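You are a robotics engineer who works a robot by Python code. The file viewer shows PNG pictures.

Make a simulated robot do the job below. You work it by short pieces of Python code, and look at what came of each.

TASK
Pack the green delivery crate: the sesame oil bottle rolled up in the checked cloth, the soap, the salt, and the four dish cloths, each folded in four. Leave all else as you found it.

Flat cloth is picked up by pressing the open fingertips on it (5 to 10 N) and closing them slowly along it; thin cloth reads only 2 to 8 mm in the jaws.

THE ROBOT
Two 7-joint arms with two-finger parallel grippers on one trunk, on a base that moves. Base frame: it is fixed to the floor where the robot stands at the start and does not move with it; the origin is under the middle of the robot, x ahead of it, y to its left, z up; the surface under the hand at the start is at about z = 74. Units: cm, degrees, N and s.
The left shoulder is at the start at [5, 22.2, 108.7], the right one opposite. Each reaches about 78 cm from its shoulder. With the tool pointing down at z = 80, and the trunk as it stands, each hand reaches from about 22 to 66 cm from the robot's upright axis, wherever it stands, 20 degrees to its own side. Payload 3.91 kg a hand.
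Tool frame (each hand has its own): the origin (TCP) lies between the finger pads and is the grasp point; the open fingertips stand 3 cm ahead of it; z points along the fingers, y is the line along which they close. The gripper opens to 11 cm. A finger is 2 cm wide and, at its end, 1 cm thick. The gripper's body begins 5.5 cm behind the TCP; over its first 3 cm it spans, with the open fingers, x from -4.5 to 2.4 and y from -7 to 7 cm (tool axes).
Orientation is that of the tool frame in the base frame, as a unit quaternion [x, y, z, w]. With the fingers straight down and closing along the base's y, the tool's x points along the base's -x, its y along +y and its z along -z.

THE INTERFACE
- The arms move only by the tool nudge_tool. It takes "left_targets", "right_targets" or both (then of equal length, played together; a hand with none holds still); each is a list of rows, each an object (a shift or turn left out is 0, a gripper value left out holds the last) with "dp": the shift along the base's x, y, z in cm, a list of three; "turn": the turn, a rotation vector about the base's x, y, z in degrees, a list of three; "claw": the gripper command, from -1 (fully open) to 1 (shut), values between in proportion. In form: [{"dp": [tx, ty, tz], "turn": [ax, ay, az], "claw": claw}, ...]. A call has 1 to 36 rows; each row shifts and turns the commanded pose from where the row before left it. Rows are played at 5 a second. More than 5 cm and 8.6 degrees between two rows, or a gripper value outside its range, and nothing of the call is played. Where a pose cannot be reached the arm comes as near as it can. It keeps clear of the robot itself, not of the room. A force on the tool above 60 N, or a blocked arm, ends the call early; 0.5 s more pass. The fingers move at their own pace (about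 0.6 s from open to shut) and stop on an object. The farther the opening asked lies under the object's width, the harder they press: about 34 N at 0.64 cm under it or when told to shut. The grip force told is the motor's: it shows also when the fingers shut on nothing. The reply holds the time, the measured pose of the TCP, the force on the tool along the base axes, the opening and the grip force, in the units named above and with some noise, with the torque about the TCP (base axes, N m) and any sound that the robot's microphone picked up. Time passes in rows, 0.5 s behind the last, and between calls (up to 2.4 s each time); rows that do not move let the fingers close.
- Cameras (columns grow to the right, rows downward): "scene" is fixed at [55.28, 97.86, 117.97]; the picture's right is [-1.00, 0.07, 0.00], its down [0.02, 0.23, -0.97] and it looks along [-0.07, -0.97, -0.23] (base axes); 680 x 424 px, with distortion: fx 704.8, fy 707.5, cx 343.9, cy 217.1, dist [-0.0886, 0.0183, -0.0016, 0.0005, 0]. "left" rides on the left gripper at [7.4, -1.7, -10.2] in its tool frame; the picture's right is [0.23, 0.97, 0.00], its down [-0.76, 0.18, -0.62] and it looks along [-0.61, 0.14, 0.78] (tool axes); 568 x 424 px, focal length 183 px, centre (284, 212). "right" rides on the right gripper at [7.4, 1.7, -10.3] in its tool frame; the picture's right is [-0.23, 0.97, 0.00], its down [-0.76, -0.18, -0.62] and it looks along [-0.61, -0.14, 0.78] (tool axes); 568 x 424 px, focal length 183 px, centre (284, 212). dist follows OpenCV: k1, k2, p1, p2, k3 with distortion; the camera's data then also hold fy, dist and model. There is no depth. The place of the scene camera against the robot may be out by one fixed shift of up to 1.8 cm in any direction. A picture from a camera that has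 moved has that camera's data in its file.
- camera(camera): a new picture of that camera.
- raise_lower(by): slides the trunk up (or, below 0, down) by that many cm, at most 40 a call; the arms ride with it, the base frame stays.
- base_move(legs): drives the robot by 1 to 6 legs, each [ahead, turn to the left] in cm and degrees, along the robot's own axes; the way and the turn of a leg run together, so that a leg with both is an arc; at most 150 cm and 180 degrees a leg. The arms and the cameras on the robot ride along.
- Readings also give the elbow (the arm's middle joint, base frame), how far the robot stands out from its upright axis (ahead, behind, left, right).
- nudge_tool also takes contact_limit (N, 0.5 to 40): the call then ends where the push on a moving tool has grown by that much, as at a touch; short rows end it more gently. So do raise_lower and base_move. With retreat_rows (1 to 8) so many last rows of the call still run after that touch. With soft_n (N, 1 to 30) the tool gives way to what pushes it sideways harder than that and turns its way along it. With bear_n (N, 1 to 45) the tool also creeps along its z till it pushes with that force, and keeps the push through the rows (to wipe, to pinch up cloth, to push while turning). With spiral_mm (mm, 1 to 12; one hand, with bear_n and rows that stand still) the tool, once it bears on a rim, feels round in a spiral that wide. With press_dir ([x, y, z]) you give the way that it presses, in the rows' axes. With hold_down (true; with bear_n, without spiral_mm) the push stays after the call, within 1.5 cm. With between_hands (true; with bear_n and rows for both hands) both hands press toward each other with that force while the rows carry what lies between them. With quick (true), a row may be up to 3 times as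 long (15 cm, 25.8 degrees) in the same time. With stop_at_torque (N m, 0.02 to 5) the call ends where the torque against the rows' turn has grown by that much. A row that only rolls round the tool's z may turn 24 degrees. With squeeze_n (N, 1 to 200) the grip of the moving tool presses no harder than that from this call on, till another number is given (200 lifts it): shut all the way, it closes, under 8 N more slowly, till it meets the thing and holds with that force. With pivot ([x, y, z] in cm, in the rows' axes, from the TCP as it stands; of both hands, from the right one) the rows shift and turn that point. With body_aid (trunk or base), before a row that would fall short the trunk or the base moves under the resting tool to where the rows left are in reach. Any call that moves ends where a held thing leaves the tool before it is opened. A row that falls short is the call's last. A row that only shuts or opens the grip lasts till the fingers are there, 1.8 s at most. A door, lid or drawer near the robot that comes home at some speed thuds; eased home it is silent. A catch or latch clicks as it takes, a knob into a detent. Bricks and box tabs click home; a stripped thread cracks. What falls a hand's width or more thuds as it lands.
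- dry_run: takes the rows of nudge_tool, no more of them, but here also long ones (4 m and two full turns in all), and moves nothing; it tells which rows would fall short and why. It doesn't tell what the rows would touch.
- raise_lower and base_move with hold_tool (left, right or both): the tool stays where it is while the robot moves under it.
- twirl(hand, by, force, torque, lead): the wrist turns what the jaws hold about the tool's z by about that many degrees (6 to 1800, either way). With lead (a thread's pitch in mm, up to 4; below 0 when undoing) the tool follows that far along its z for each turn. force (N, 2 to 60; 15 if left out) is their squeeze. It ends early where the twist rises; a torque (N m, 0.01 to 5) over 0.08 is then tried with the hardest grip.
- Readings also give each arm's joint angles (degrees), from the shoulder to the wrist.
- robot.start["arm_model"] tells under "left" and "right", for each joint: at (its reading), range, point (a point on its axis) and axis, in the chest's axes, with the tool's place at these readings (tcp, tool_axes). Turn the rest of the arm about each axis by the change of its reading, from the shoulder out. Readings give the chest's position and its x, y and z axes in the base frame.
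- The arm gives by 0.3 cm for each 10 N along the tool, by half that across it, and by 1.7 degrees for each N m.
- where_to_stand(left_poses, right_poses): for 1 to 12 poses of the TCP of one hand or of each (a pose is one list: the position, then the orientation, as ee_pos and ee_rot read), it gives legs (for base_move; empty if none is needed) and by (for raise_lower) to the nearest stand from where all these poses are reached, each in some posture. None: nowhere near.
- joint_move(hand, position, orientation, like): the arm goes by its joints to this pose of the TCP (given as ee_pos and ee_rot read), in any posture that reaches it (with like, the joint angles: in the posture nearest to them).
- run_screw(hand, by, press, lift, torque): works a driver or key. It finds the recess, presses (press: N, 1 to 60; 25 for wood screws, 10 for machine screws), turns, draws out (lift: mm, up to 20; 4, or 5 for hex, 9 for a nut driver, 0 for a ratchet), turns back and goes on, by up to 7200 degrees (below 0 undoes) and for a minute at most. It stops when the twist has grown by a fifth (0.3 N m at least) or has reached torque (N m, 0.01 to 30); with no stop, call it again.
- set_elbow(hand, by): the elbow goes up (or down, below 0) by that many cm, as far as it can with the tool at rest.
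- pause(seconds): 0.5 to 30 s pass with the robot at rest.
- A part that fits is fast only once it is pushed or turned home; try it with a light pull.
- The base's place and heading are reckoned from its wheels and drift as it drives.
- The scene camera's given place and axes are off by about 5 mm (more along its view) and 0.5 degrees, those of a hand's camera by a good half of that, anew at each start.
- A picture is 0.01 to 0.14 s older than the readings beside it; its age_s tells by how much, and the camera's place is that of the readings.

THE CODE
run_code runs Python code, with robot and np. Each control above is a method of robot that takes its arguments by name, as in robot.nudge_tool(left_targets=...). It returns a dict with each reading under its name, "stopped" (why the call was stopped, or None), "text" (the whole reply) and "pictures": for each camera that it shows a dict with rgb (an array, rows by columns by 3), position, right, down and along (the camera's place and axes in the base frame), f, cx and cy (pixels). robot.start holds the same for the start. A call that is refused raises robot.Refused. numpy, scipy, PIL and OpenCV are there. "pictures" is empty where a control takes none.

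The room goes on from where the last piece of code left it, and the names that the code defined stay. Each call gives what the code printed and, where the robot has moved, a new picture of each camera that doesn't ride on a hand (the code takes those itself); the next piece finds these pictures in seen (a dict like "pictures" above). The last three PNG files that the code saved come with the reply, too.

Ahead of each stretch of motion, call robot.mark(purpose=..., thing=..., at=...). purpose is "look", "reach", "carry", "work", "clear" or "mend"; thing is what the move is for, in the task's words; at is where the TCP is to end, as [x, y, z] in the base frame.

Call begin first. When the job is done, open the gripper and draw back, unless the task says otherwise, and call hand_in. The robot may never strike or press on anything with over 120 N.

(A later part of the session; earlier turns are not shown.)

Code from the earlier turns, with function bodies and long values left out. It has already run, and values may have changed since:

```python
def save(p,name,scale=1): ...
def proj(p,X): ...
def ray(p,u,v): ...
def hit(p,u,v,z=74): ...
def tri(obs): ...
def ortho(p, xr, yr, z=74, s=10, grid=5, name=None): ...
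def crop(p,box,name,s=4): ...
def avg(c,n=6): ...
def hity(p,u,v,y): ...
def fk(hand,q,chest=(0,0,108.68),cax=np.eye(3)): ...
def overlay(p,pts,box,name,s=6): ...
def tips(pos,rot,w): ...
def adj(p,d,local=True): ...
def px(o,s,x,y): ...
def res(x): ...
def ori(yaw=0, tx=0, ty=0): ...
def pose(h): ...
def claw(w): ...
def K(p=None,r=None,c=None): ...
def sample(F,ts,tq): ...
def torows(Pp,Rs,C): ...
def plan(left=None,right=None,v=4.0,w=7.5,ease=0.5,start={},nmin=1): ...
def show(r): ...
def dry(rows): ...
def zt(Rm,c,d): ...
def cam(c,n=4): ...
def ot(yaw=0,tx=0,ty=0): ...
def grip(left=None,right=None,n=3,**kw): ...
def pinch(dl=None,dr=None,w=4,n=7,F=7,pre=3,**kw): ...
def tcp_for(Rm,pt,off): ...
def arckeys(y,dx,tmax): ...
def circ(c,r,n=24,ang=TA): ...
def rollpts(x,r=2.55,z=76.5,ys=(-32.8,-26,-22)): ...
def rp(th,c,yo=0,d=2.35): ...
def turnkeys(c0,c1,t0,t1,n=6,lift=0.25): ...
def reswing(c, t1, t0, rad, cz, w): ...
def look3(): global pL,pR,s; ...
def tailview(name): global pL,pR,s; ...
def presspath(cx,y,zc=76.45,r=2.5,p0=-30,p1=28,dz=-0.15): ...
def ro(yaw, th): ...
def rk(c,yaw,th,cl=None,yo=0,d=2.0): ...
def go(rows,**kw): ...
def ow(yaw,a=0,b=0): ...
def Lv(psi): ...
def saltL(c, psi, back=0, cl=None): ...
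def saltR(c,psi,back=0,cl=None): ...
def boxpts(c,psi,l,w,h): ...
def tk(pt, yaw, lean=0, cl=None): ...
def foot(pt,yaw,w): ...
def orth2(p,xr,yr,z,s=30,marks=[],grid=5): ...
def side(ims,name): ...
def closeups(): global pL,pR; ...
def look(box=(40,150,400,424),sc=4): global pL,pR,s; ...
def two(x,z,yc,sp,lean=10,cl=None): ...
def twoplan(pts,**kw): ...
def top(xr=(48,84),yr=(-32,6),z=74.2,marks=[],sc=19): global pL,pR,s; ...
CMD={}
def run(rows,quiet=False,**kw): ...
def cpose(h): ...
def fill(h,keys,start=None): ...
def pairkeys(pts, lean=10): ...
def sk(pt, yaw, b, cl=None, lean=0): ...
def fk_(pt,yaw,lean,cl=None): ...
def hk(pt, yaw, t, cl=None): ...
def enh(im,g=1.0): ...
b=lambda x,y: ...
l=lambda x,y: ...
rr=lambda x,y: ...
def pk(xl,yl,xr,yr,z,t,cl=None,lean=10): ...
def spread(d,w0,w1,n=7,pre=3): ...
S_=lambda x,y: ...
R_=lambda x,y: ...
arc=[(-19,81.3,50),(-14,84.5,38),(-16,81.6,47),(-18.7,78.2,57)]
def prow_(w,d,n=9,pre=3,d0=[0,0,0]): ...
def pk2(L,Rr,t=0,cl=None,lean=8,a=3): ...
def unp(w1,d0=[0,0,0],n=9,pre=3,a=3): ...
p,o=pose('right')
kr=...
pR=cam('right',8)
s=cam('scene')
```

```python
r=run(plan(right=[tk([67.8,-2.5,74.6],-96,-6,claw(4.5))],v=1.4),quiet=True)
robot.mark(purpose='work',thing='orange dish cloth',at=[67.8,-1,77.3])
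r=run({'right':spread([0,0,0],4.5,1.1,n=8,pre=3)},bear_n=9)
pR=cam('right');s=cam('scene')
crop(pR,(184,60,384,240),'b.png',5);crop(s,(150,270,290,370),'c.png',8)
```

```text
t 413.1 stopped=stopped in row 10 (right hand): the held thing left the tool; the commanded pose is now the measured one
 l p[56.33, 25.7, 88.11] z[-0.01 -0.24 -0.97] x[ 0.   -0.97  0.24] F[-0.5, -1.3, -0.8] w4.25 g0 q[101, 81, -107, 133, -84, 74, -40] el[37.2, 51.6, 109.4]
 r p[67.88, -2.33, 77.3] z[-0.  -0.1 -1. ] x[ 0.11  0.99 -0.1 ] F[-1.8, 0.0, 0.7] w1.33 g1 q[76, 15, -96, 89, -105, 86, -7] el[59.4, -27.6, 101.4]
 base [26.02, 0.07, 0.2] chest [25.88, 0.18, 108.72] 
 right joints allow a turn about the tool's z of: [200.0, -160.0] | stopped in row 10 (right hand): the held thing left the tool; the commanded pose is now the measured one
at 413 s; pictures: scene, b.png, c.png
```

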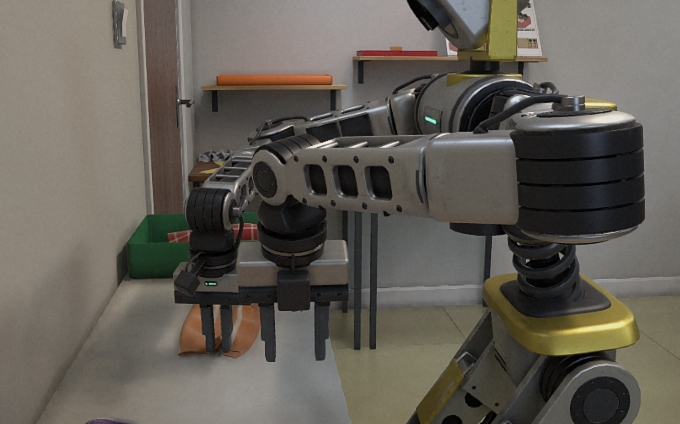

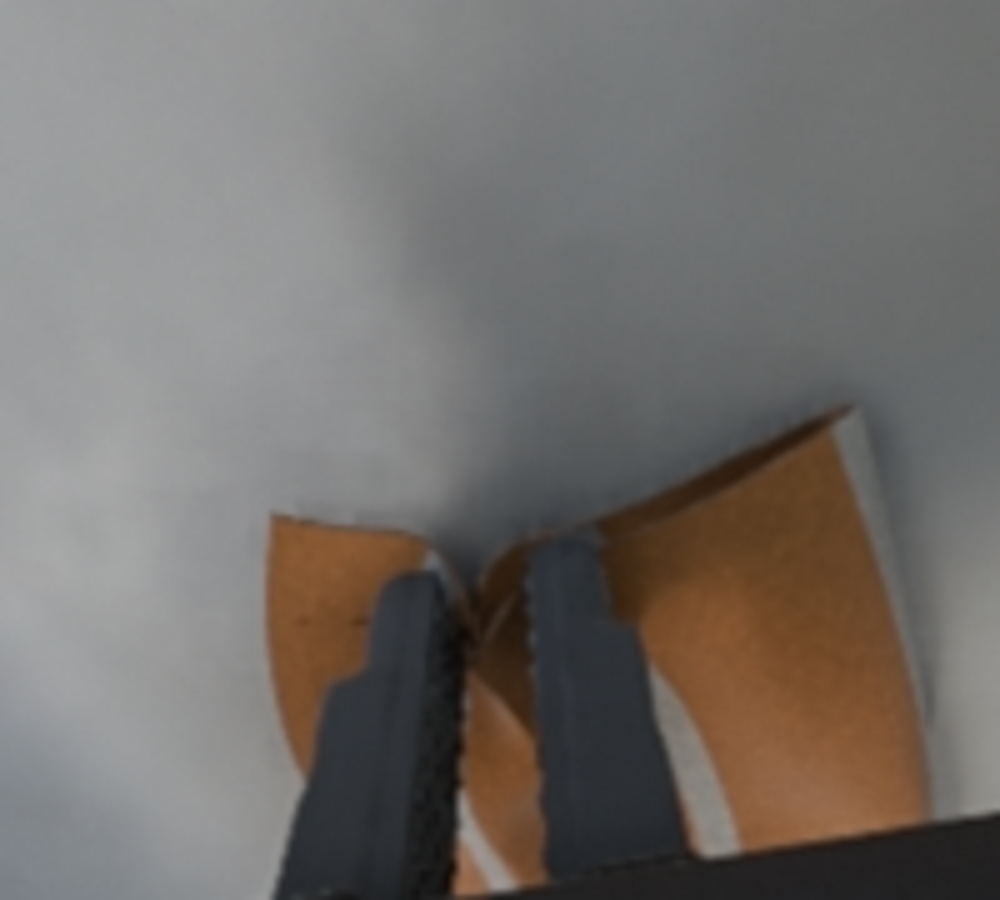

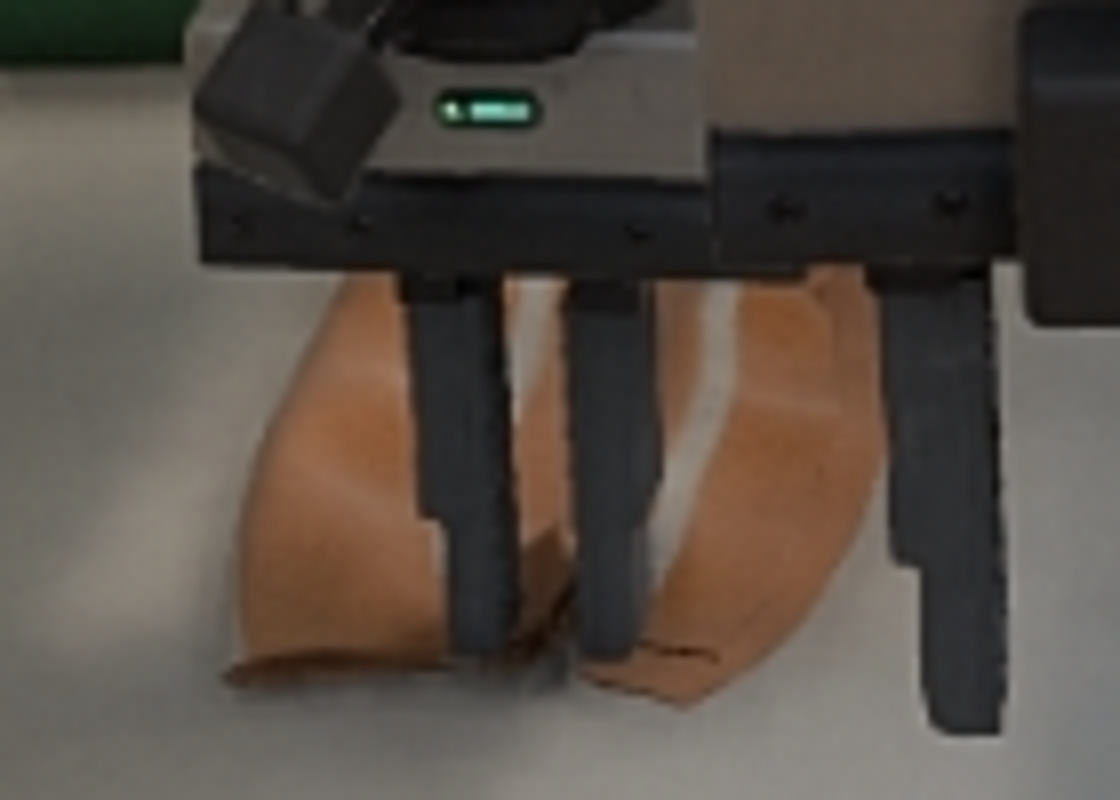

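```python
for z in(75.6,76.0,76.4): print(z,np.round(hit(pR,*px((184,60),5,475,620),z),1),np.round(hit(pR,*px((184,60),5,470,680),z),1))
ks=[tk([67.85,-2.85,74.3],-96,-18,claw(1.3)),tk([67.8,-3.2,74.3],-96,-32,claw(1.3))]
r=go(plan(right=ks,v=1,w=6.5))
pR=cam('right');s=cam('scene')
crop(pR,(184,60,384,240),'b.png',5);crop(s,(150,270,290,370),'c.png',8)
```

```text
75.6 [67.7 -1.8 75.6] [67.2 -2.9 75.6]
76.0 [67.8 -1.6 76. ] [67.3 -2.6 76. ]
76.4 [67.9 -1.3 76.4] [67.4 -2.3 76.4]
6 rows: every row is in reach
t 414.8 stopped=None
 l p[56.34, 25.71, 88.12] z[-0.01 -0.24 -0.97] x[ 0.   -0.97  0.24] F[-0.9, -1.0, -0.4] w4.25 g0 q[101, 81, -107, 133, -84, 74, -40] el[37.2, 51.6, 109.4]
 r p[67.99, -1.59, 77.3] z[-0.05 -0.53 -0.85] x[ 0.09  0.84 -0.53] F[-0.5, -1.4, -0.8] w1.37 g0 q[79, -5, -106, 67, -100, 104, -9] el[59.8, -17.4, 102.4]
 base [26.02, 0.07, 0.2] chest [25.89, 0.19, 108.7] 
 right joints allow a turn about the tool's z of: [180.0, -160.0]
at 415 s; pictures: scene, b.png, c.png
```

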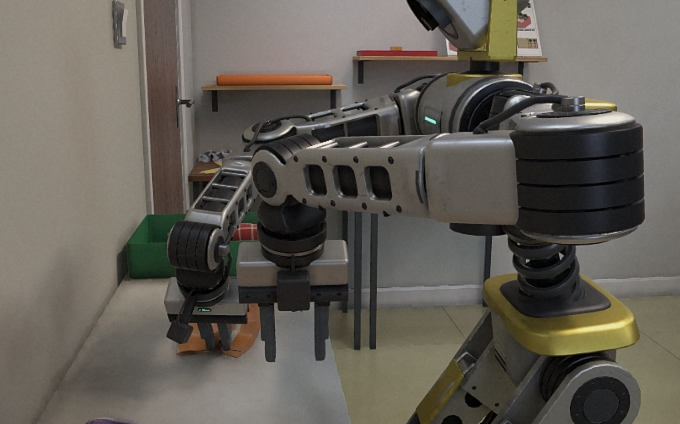

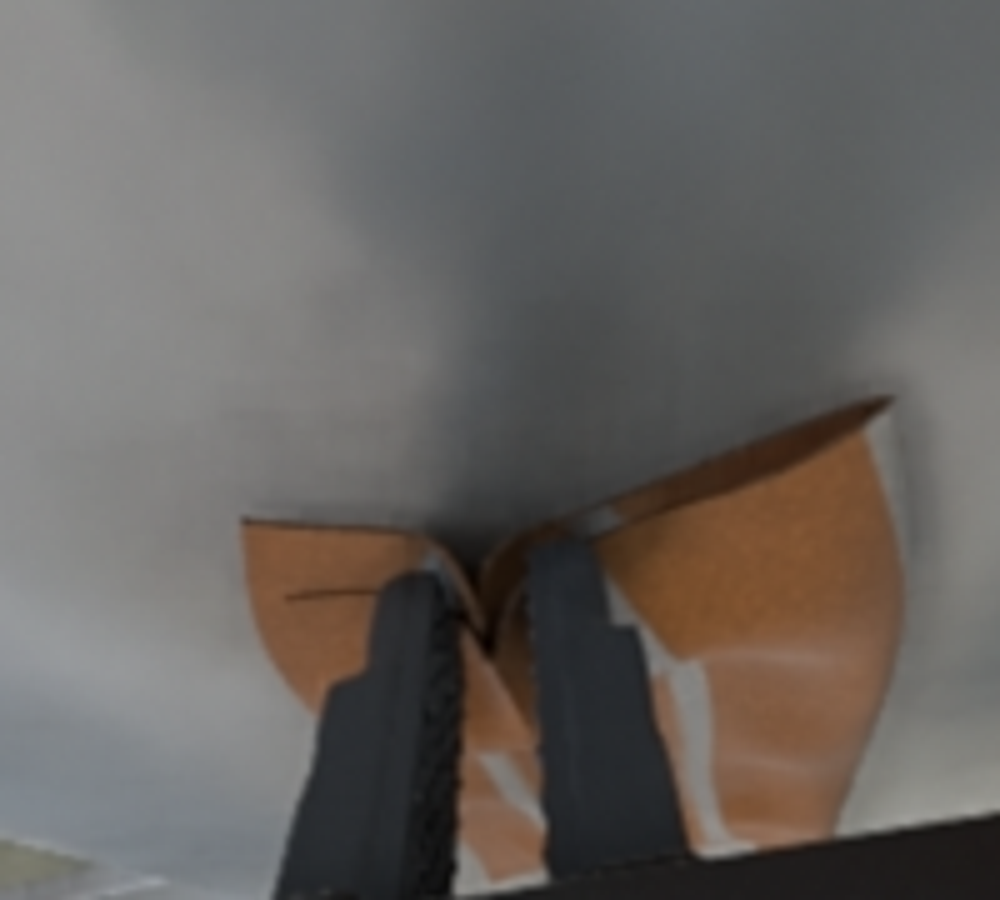

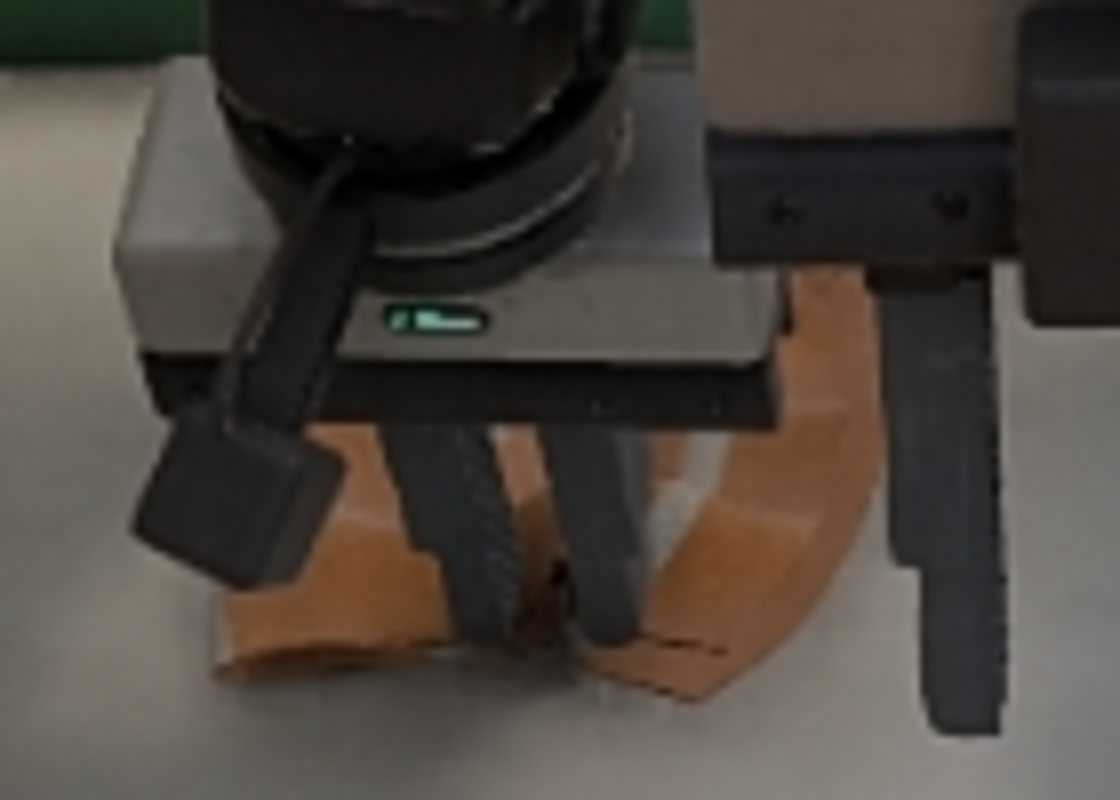

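```python
r=run(plan(right=[tk([67.75,-3.2,74.2],-96,-32,claw(0.6)),tk([67.75,-3.2,74.2],-96,-32,1)],v=0.3,nmin=3))
assert r['right_grip_width']>0.33
robot.mark(purpose='work',thing='orange dish cloth',at=[67,-24.6,79.4])
arc=[(67.7,-3.6,77.3,-22),(67.6,-6,80.8,-6),(67.5,-10,83,12),(67.3,-14.3,83.4,30),(67.2,-18.2,81.9,46),(67.1,-20.7,79.7,57),(67,-21.8,78,62)]
r=go(plan(right=[fk_([x,y,z],-96+3*i/6,l,1) for i,(x,y,z,l) in enumerate(arc)],v=2.2,w=7.5))
pR=cam('right',8);s=cam('scene',8)
side([orth2(pR,(57,78),(-30,-8),74.3,32),orth2(pR,(57,78),(-30,-8),75.5,32)],'a.png')
crop(s,(150,240,290,370),'c.png',8)
```

```text
t 415.8 stopped=None
 l p[56.34, 25.71, 88.1] z[-0.01 -0.24 -0.97] x[ 0.   -0.97  0.24] F[-0.7, -0.8, -0.4] w4.25 g0 q[101, 81, -107, 133, -84, 74, -40] el[37.2, 51.6, 109.5]
 r p[67.94, -1.61, 77.29] z[-0.05 -0.53 -0.85] x[ 0.09  0.84 -0.53] F[-0.1, -0.7, 1.5] w0.29 g34 q[79, -5, -107, 67, -99, 103, -9] el[59.8, -17.3, 102.7]
 base [26.02, 0.07, 0.2] chest [25.89, 0.18, 108.79] 
 right joints allow a turn about the tool's z of: [180.0, -160.0]
Traceback (most recent call last):
  File "code132", line 2, in <module>
    assert r['right_grip_width']>0.33
           ^^^^^^^^^^^^^^^^^^^^^^^^^^
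AssertionError
at 416 s; pictures: scene
```

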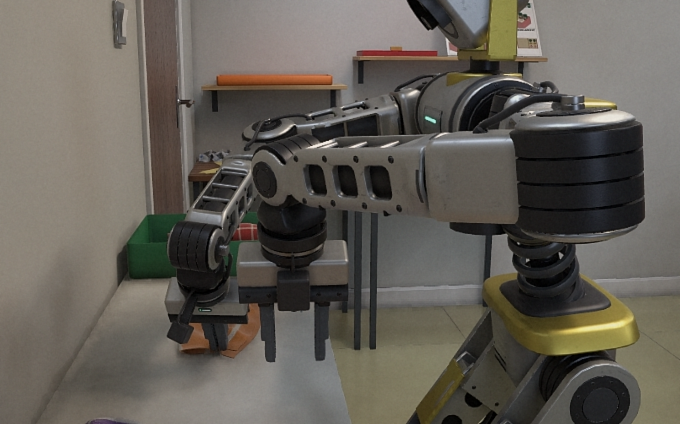

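```python
pR=cam('right',12);s=cam('scene',12)
enh(crop(pR,(224,110,374,220),'b.png',8)).save('b.png');crop(s,(170,320,260,370),'c.png',12)
```

```text
at 416 s; pictures: b.png, c.png
```

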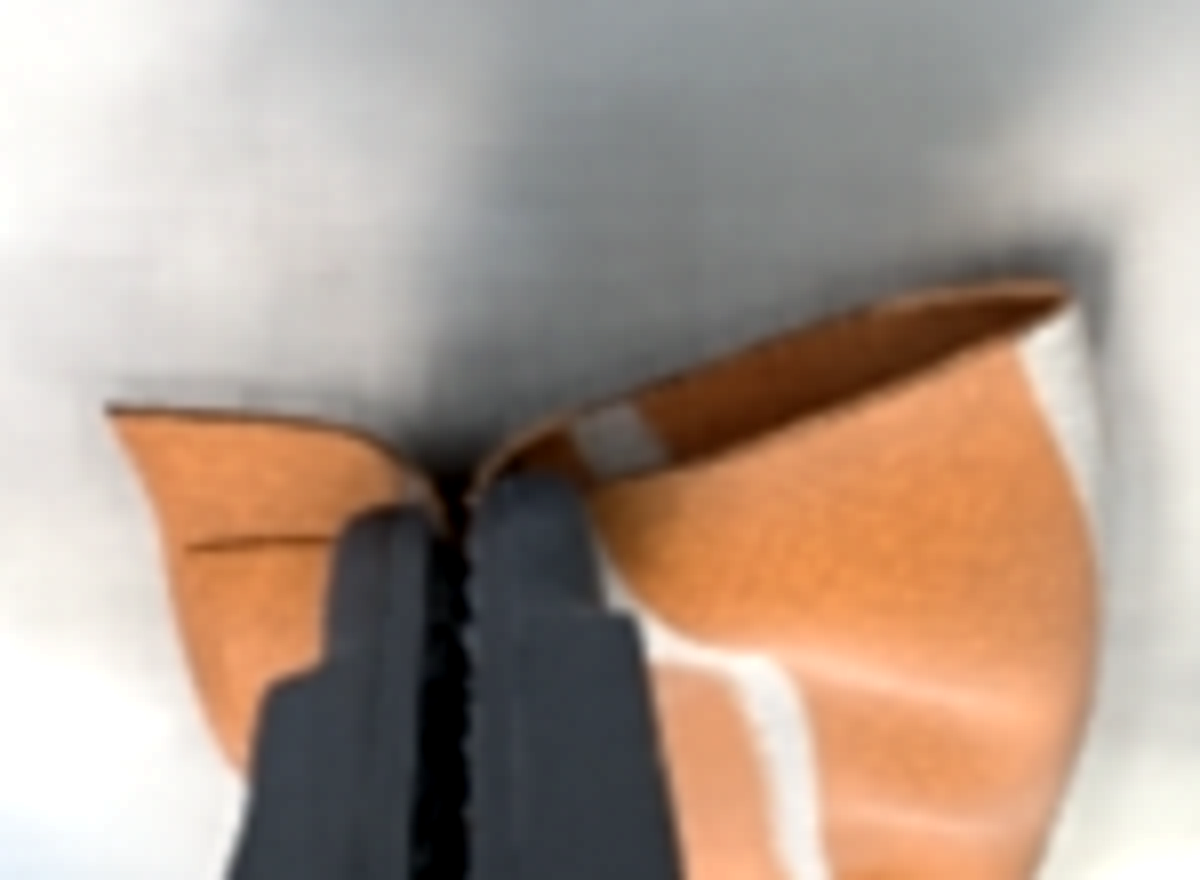

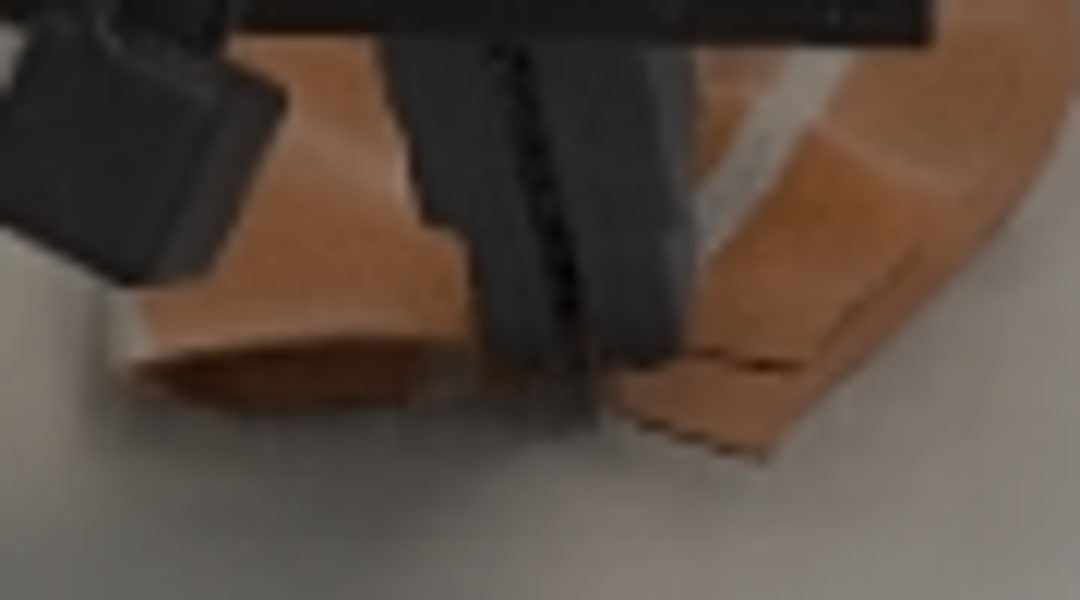

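```python
robot.mark(purpose='work',thing='orange dish cloth',at=[67,-24.6,79.4])
arc=[(67.7,-3.6,77.3,-22),(67.6,-6,80.8,-6),(67.5,-10,83,12),(67.3,-14.3,83.4,30),(67.2,-18.2,81.9,46),(67.1,-20.7,79.7,57),(67,-21.8,78,62)]
ks=[fk_([x,y,z],-96+3*i/6,l,1) for i,(x,y,z,l) in enumerate(arc)]
r=go(plan(right=ks[:3],v=2.2,w=7.5))
pR=cam('right',4);s=cam('scene',4)
crop(pR,(164,40,404,240),'b.png',4);crop(s,(150,240,290,370),'c.png',8)
```

```text
8 rows: every row is in reach
t 417.9 stopped=None
 l p[56.35, 25.71, 88.1] z[-0.01 -0.24 -0.97] x[ 0.   -0.97  0.24] F[-0.2, -1.2, -0.4] w4.25 g0 q[101, 81, -107, 133, -84, 74, -40] el[37.2, 51.6, 109.5]
 r p[67.45, -10.69, 86.01] z[ 0.02  0.21 -0.98] x[0.09 0.97 0.21] F[-0.6, 1.8, 1.2] w0.29 g34 q[81, 42, -87, 110, -94, 78, -18] el[54.1, -40.6, 105.1]
 base [26.02, 0.07, 0.2] chest [25.9, 0.17, 108.79] 
 right joints allow a turn about the tool's z of: [190.0, -150.0]
at 418 s; pictures: scene, b.png, c.png
```

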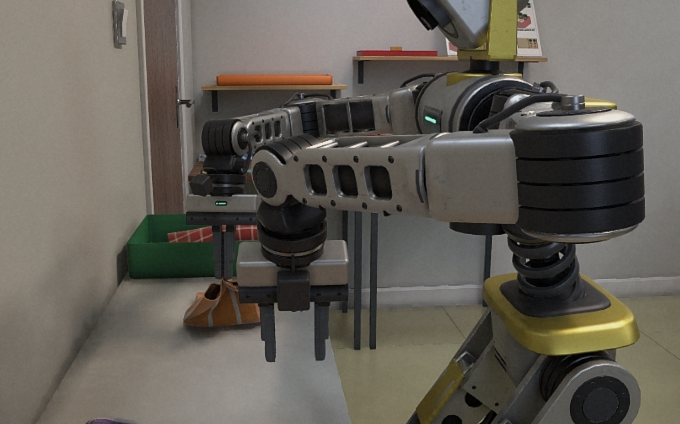

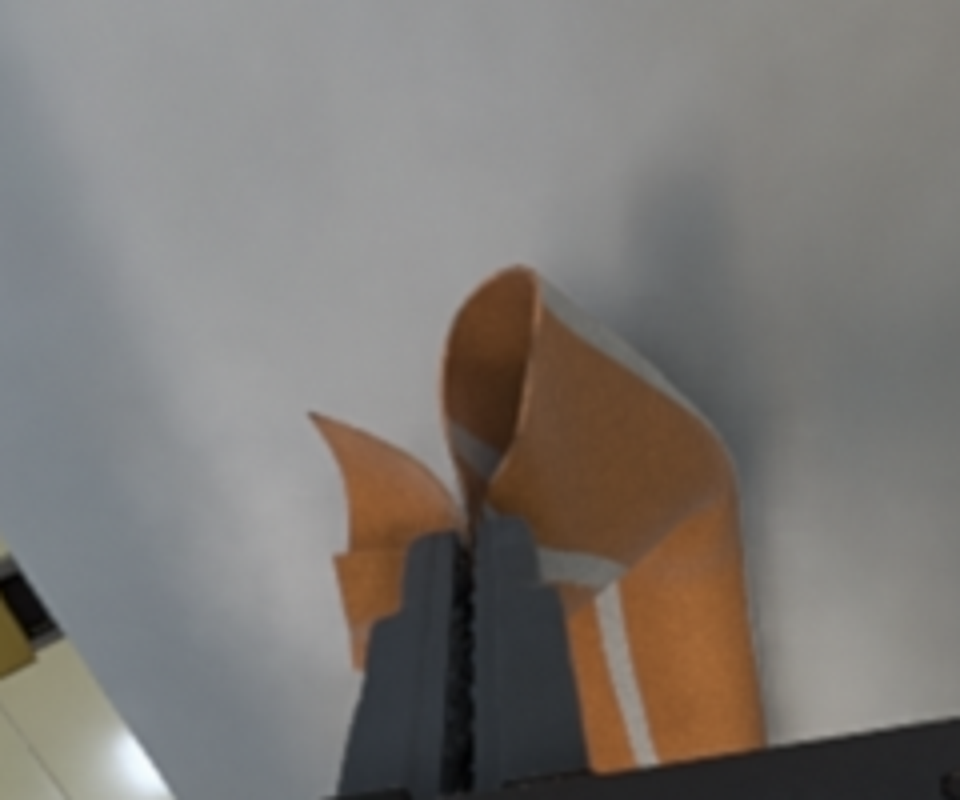

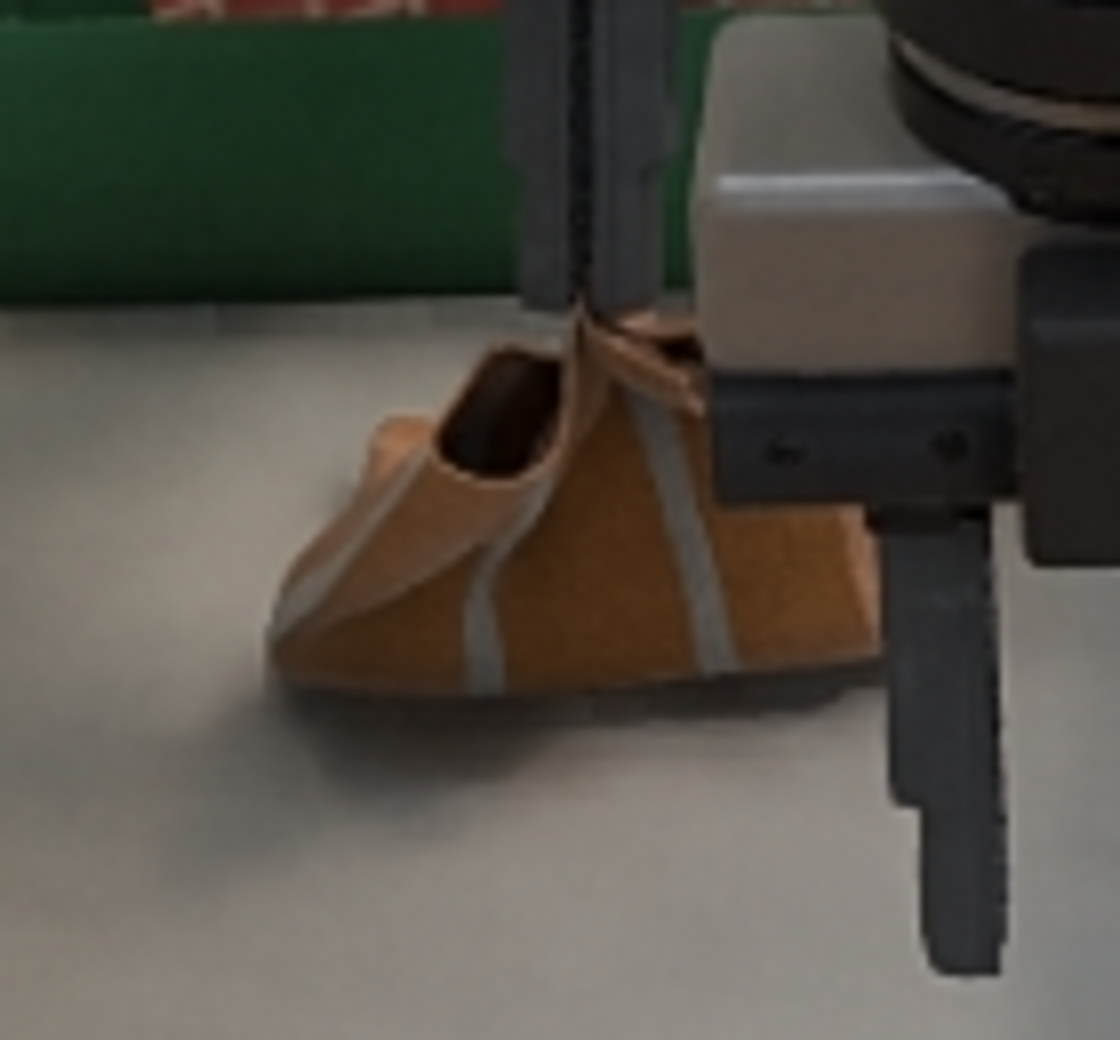

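```python
r=go(plan(right=ks[3:],v=2.2,w=7.5))
pR=cam('right',8);s=cam('scene',8)
side([orth2(pR,(57,78),(-30,-8),74.3,32),orth2(pR,(57,78),(-30,-8),75.5,32)],'a.png')
crop(s,(150,240,290,370),'c.png',8)
```

```text
9 rows: every row is in reach
t 420.1 stopped=None
 l p[56.35, 25.71, 88.1] z[-0.01 -0.24 -0.97] x[ 0.   -0.97  0.24] F[-0.4, -1.2, -0.3] w4.25 g0 q[101, 81, -107, 133, -84, 74, -40] el[37.2, 51.6, 109.5]
 r p[66.88, -24.43, 79.38] z[ 0.05  0.88 -0.47] x[0.02 0.47 0.88] F[-0.8, 0.0, -1.6] w0.29 g34 q[45, 68, -70, 88, -36, 59, -101] el[40.7, -48.8, 100.1]
 base [26.02, 0.07, 0.2] chest [25.9, 0.18, 108.79] 
 right joints allow a turn about the tool's z of: [300.0, -80.0]
at 420 s; pictures: scene, a.png, c.png
```

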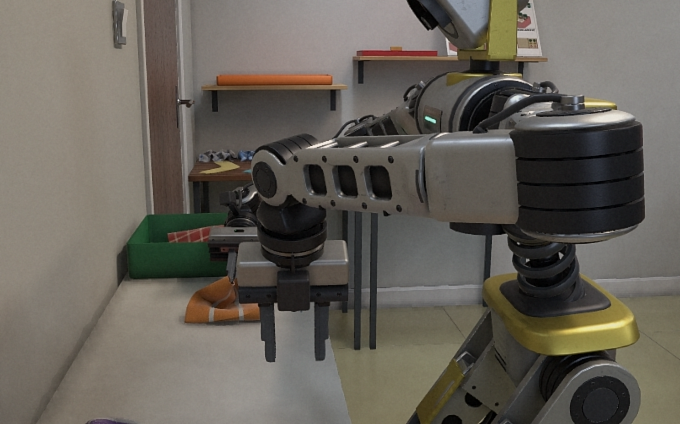

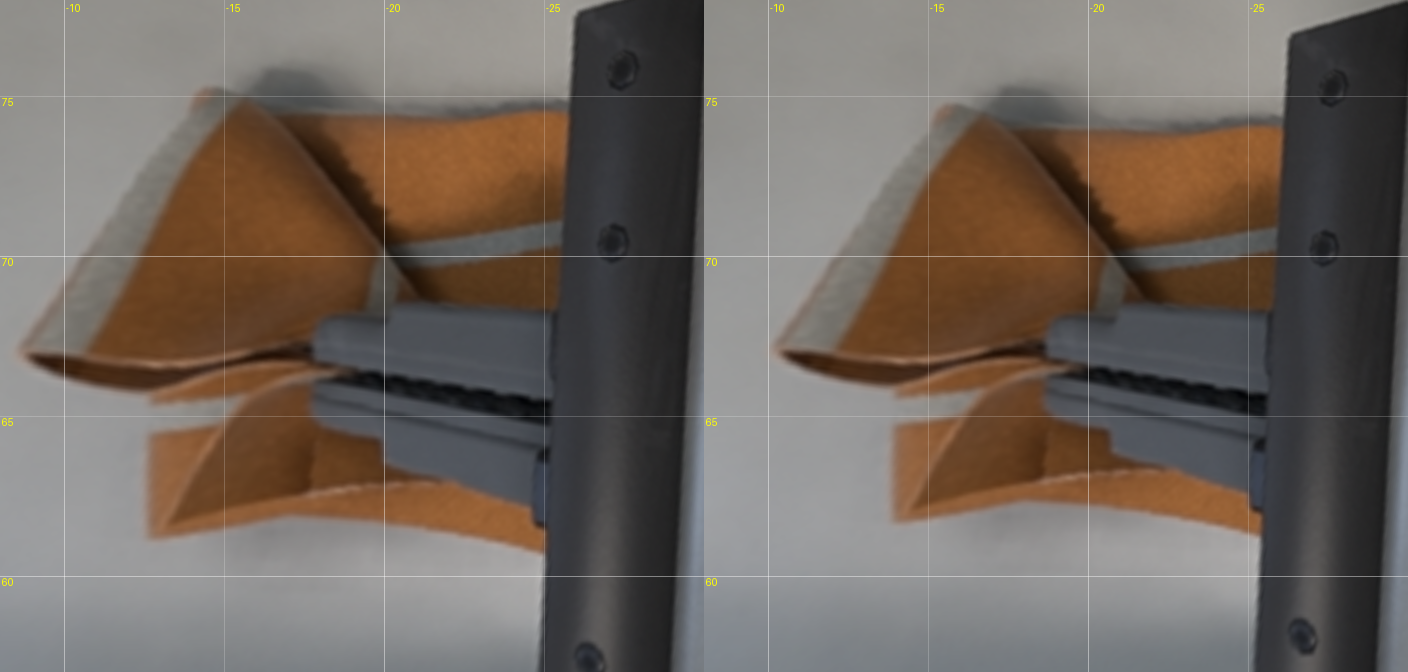

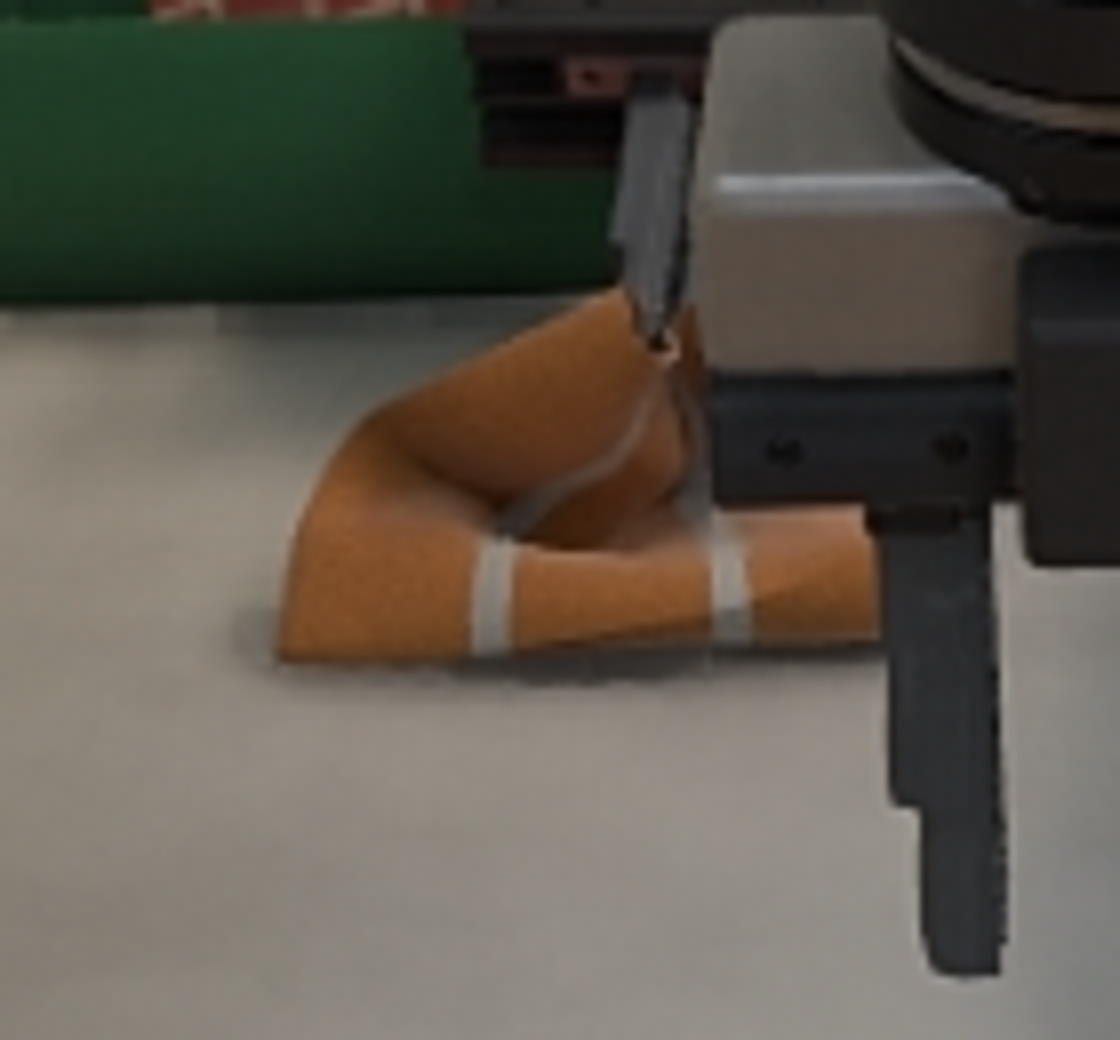

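```python
robot.mark(purpose='clear',thing='orange dish cloth',at=[67,-27,83])
ks=[fk_([67,-22.3,78],-93,62,claw(1.8)),fk_([67,-24,78.6],-93,58,claw(3.8)),fk_([67.2,-25,81],-93,46,claw(4.4))]
r=go(plan(right=ks,v=[0.5,1.2,1.8],w=6))
pR=cam('right',8);s=cam('scene',8)
side([orth2(pR,(57,78),(-30,-8),74.3,32),orth2(pR,(57,78),(-30,-8),75.5,32)],'a.png')
crop(s,(150,240,290,370),'c.png',8)
```

```text
6 rows: every row is in reach
t 421.8 stopped=None
 l p[56.34, 25.72, 88.08] z[-0.01 -0.24 -0.97] x[ 0.   -0.97  0.24] F[-0.4, -1.3, -0.5] w4.25 g0 q[101, 81, -107, 133, -84, 74, -40] el[37.2, 51.6, 109.4]
 r p[67.08, -27.14, 83.07] z[ 0.03  0.72 -0.7 ] x[0.03 0.7  0.72] F[-0.8, 0.5, -0.1] w4.28 g0 q[59, 74, -76, 97, -53, 61, -82] el[40.1, -50.0, 103.8]
 base [26.02, 0.07, 0.2] chest [25.9, 0.2, 108.68] 
 right joints allow a turn about the tool's z of: [260.0, -90.0]
at 422 s; pictures: scene, a.png, c.png
```

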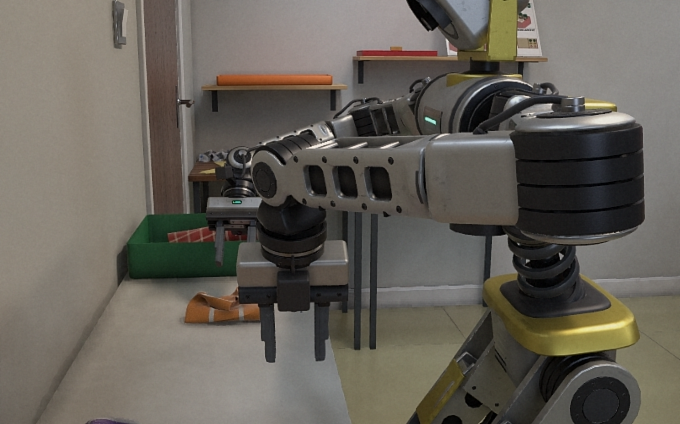

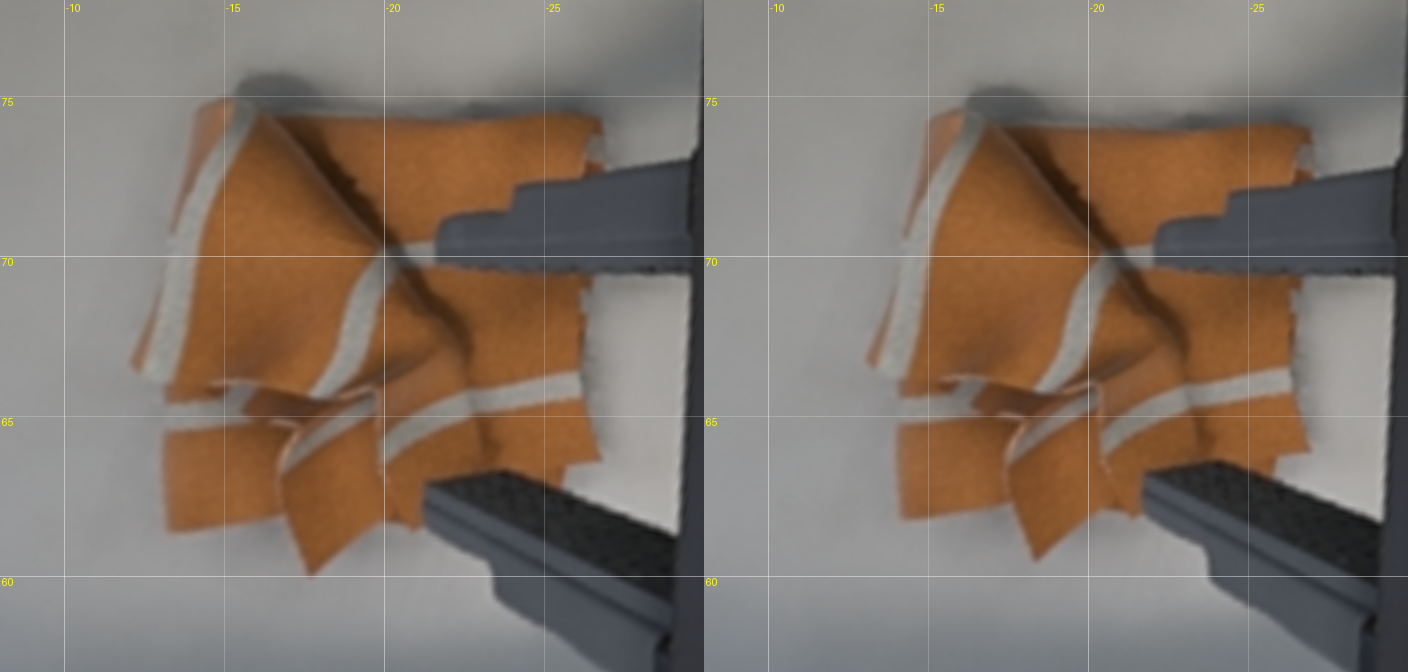

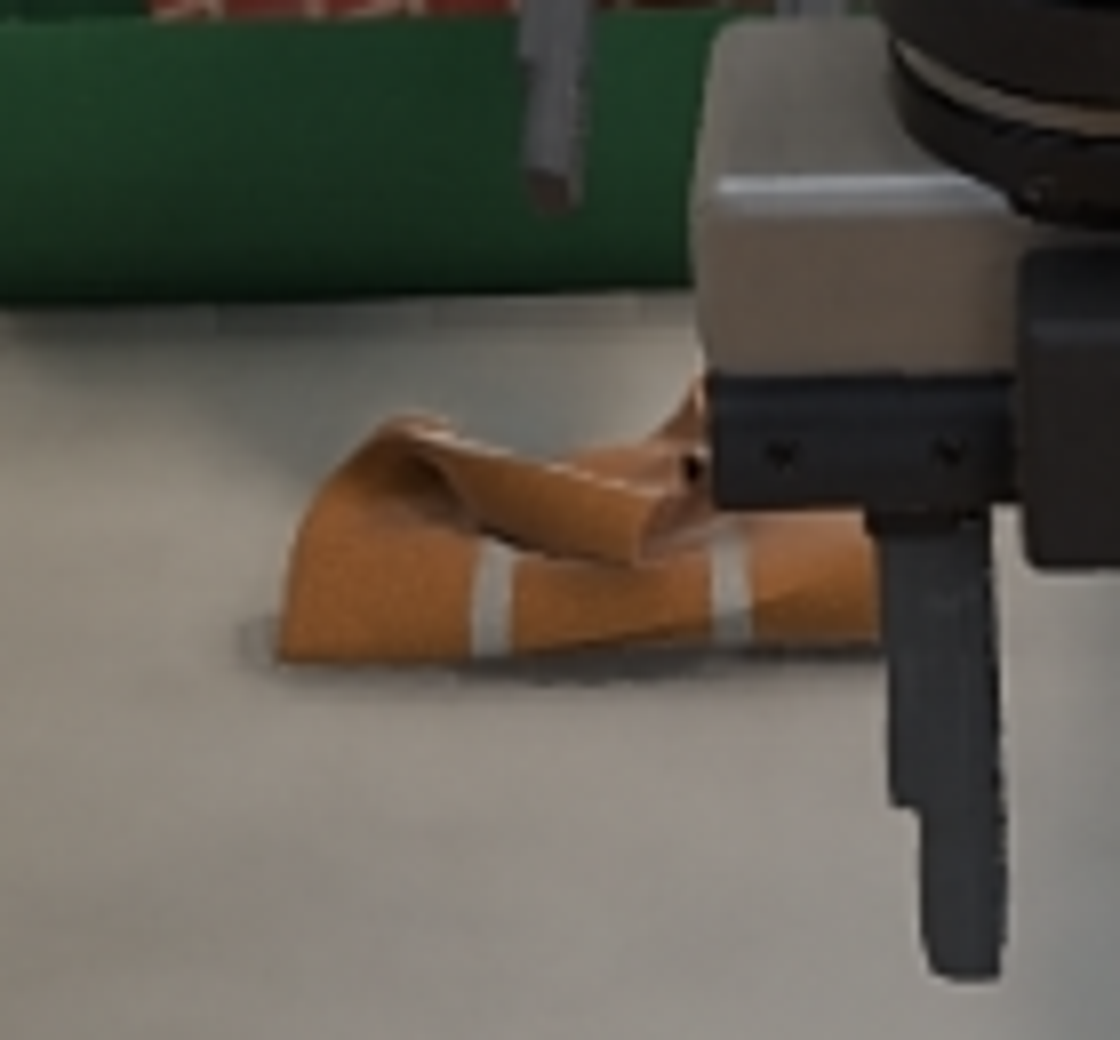

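```python
oP0=pR
robot.mark(purpose='mend',thing='orange dish cloth',at=[66.2,-18.2,79.6])
ks=[fk_([66.8,-21,82.3],-92,8,claw(4)),fk_([66.2,-18.2,80.3],-90,-30,claw(3.8)),fk_([66.2,-19.2,78.6],-90,-35,claw(3.8))]
r=go(plan(right=ks,v=2.0,w=7.8))
pR=cam('right',8);s=cam('scene',4)
side([crop(oP0,(190,50,370,230),'x.png',4),crop(pR,(190,50,370,230),'x.png',4)],'b.png')
crop(s,(150,240,290,370),'c.png',8)
```

```text
12 rows: every row is in reach
t 424.7 stopped=None
 l p[56.35, 25.7, 88.1] z[-0.01 -0.24 -0.97] x[ 0.   -0.97  0.24] F[0.5, -1.4, -0.1] w4.25 g0 q[101, 81, -107, 133, -84, 74, -40] el[37.2, 51.6, 109.5]
 r p[66.2, -17.5, 81.04] z[-0.   -0.57 -0.82] x[ 0.    0.82 -0.57] F[-0.4, -1.5, -0.9] w4.00 g0 q[88, 24, -111, 101, -102, 103, -11] el[58.9, -32.4, 107.3]
 base [26.02, 0.07, 0.2] chest [25.9, 0.17, 108.78] 
 right joints allow a turn about the tool's z of: [180.0, -160.0]
at 425 s; pictures: scene, x.png, b.png, c.png
```

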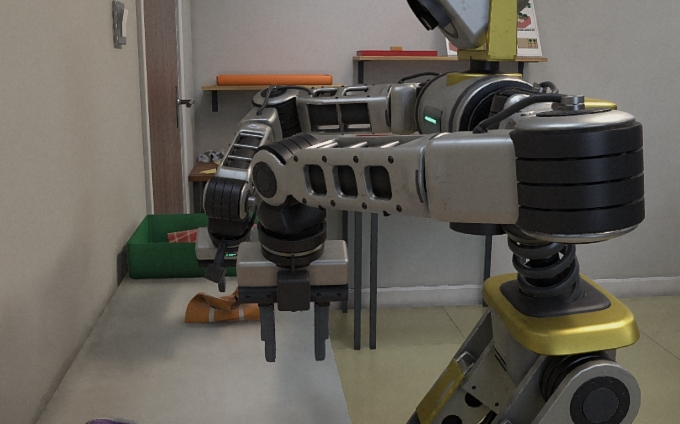

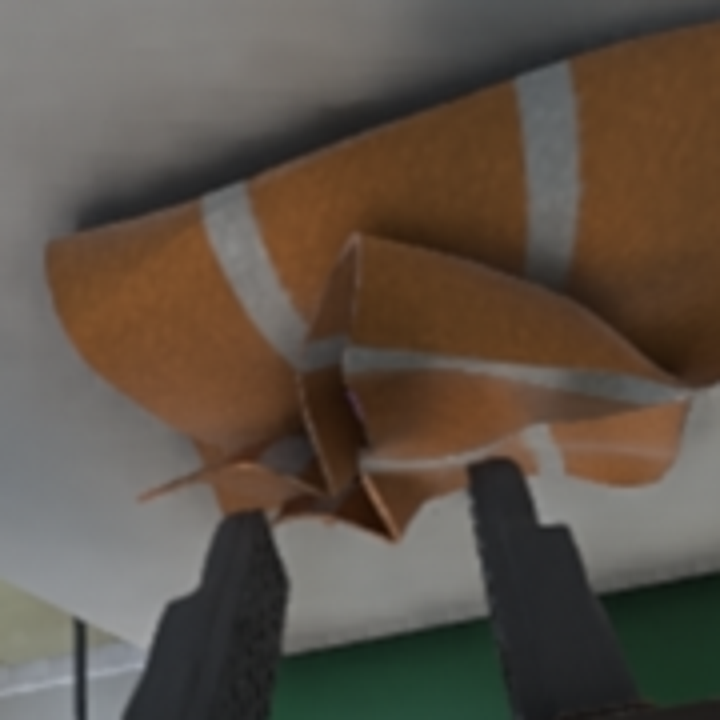

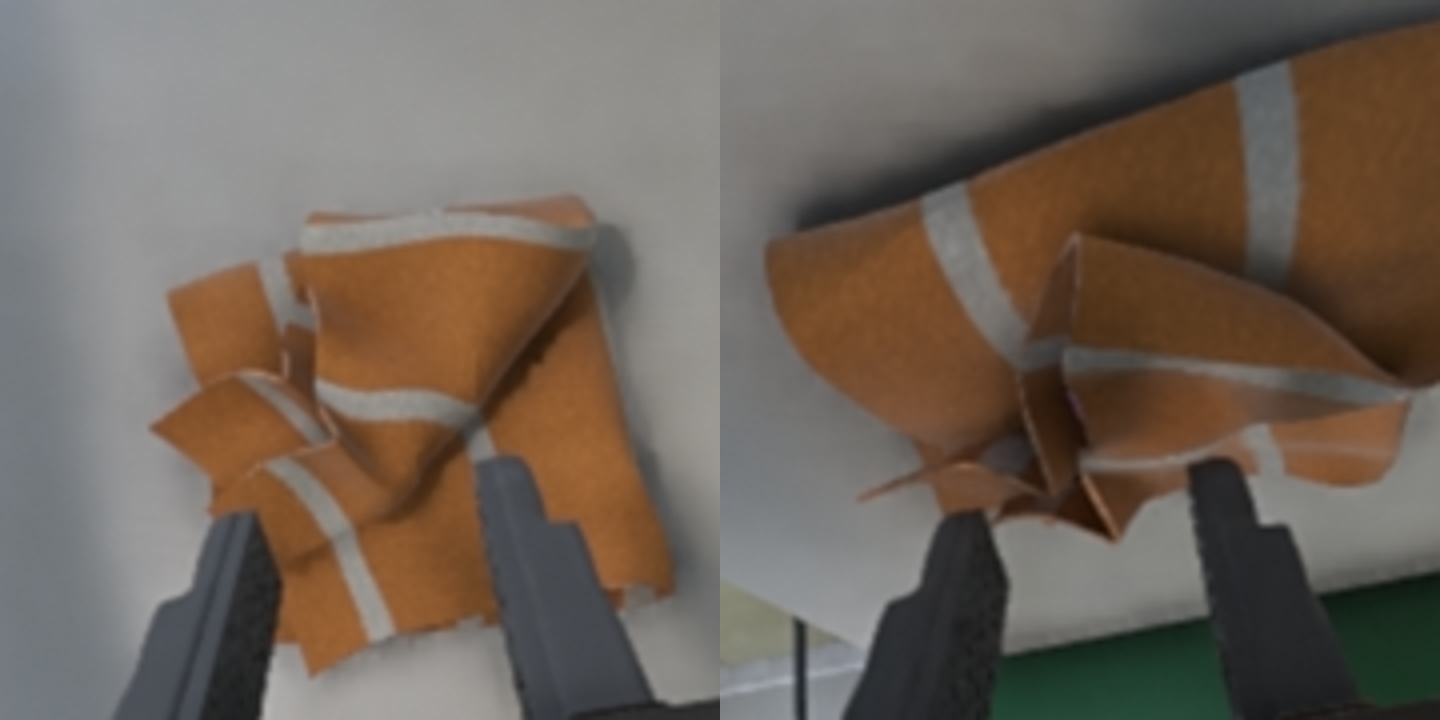

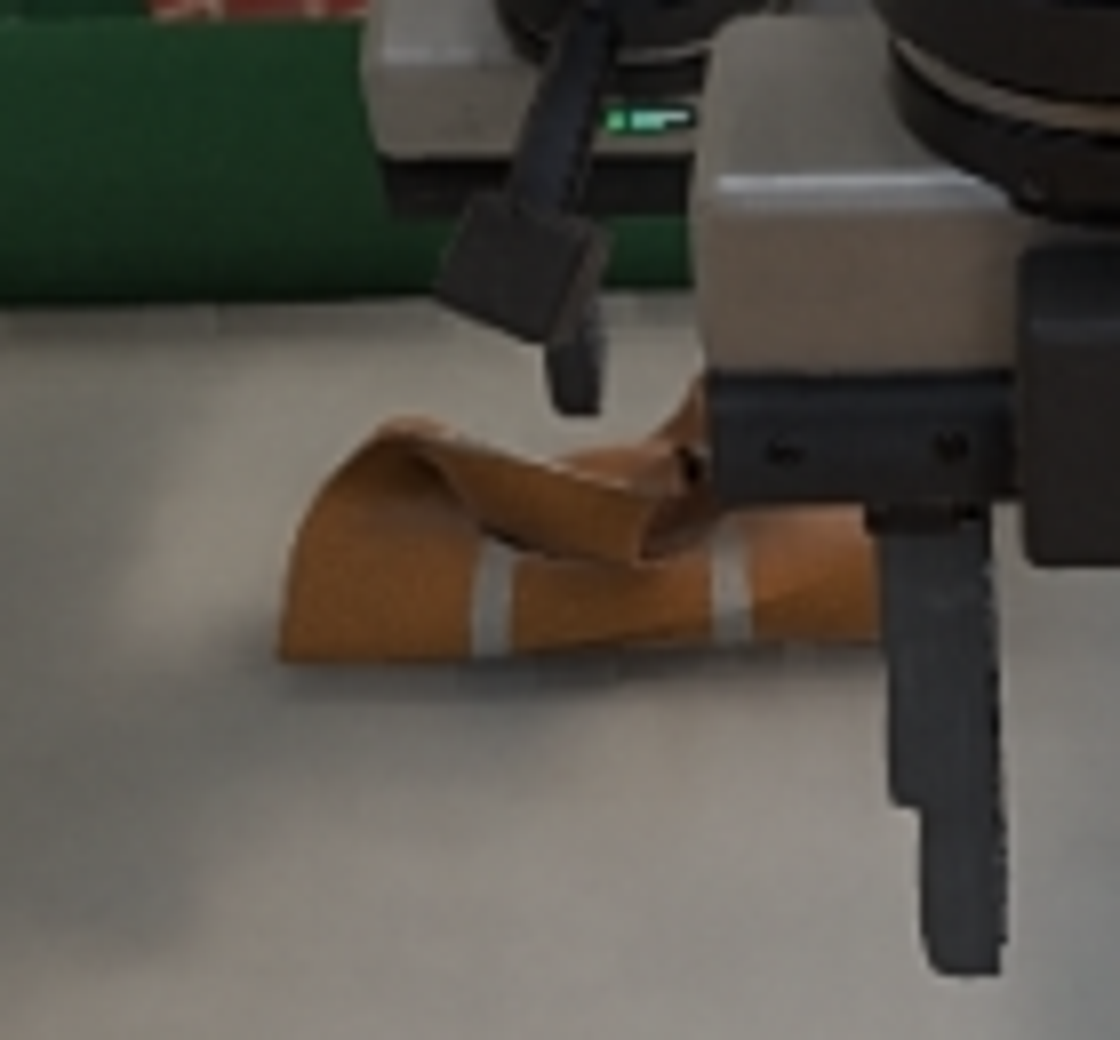

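```python
A=lambda x,y:(oP0,)+px((190,50),4,x,y); B=lambda x,y:(pR,)+px((190,50),4,x,y)
for n,a,b_ in[('apex',(337,438),(395,540)),('apex2',(320,412),(335,497)),('tube',(307,215),(357,236)),('near corner',(150,428),(138,500)),('stripe edge',(316,385),(362,468))]:
    print(n,tri([A(*a),B(*b_)]))
```

```text
apex (array([ 66.34791913, -21.38669162,  77.94146691]), [array([-0.2,  0. ]), array([ 0.2, -0.1])])
apex2 (array([ 65.60942491, -20.12767978,  77.16904894]), [array([-3.2,  0.4]), array([ 3.7, -1.3])])
tube (array([ 66.92506532, -14.02160403,  76.64710318]), [array([ 1.9, -0.5]), array([-3.7,  1.3])])
near corner (array([ 61.0536346 , -19.11200786,  76.86228225]), [array([ 0., -0.]), array([-0., -0.])])
stripe edge (array([ 66.0272047 , -19.37188719,  77.10287812]), [array([ 0.3, -0. ]), array([-0.3,  0.1])])
at 425 s; pictures: none, as the robot has not moved
```

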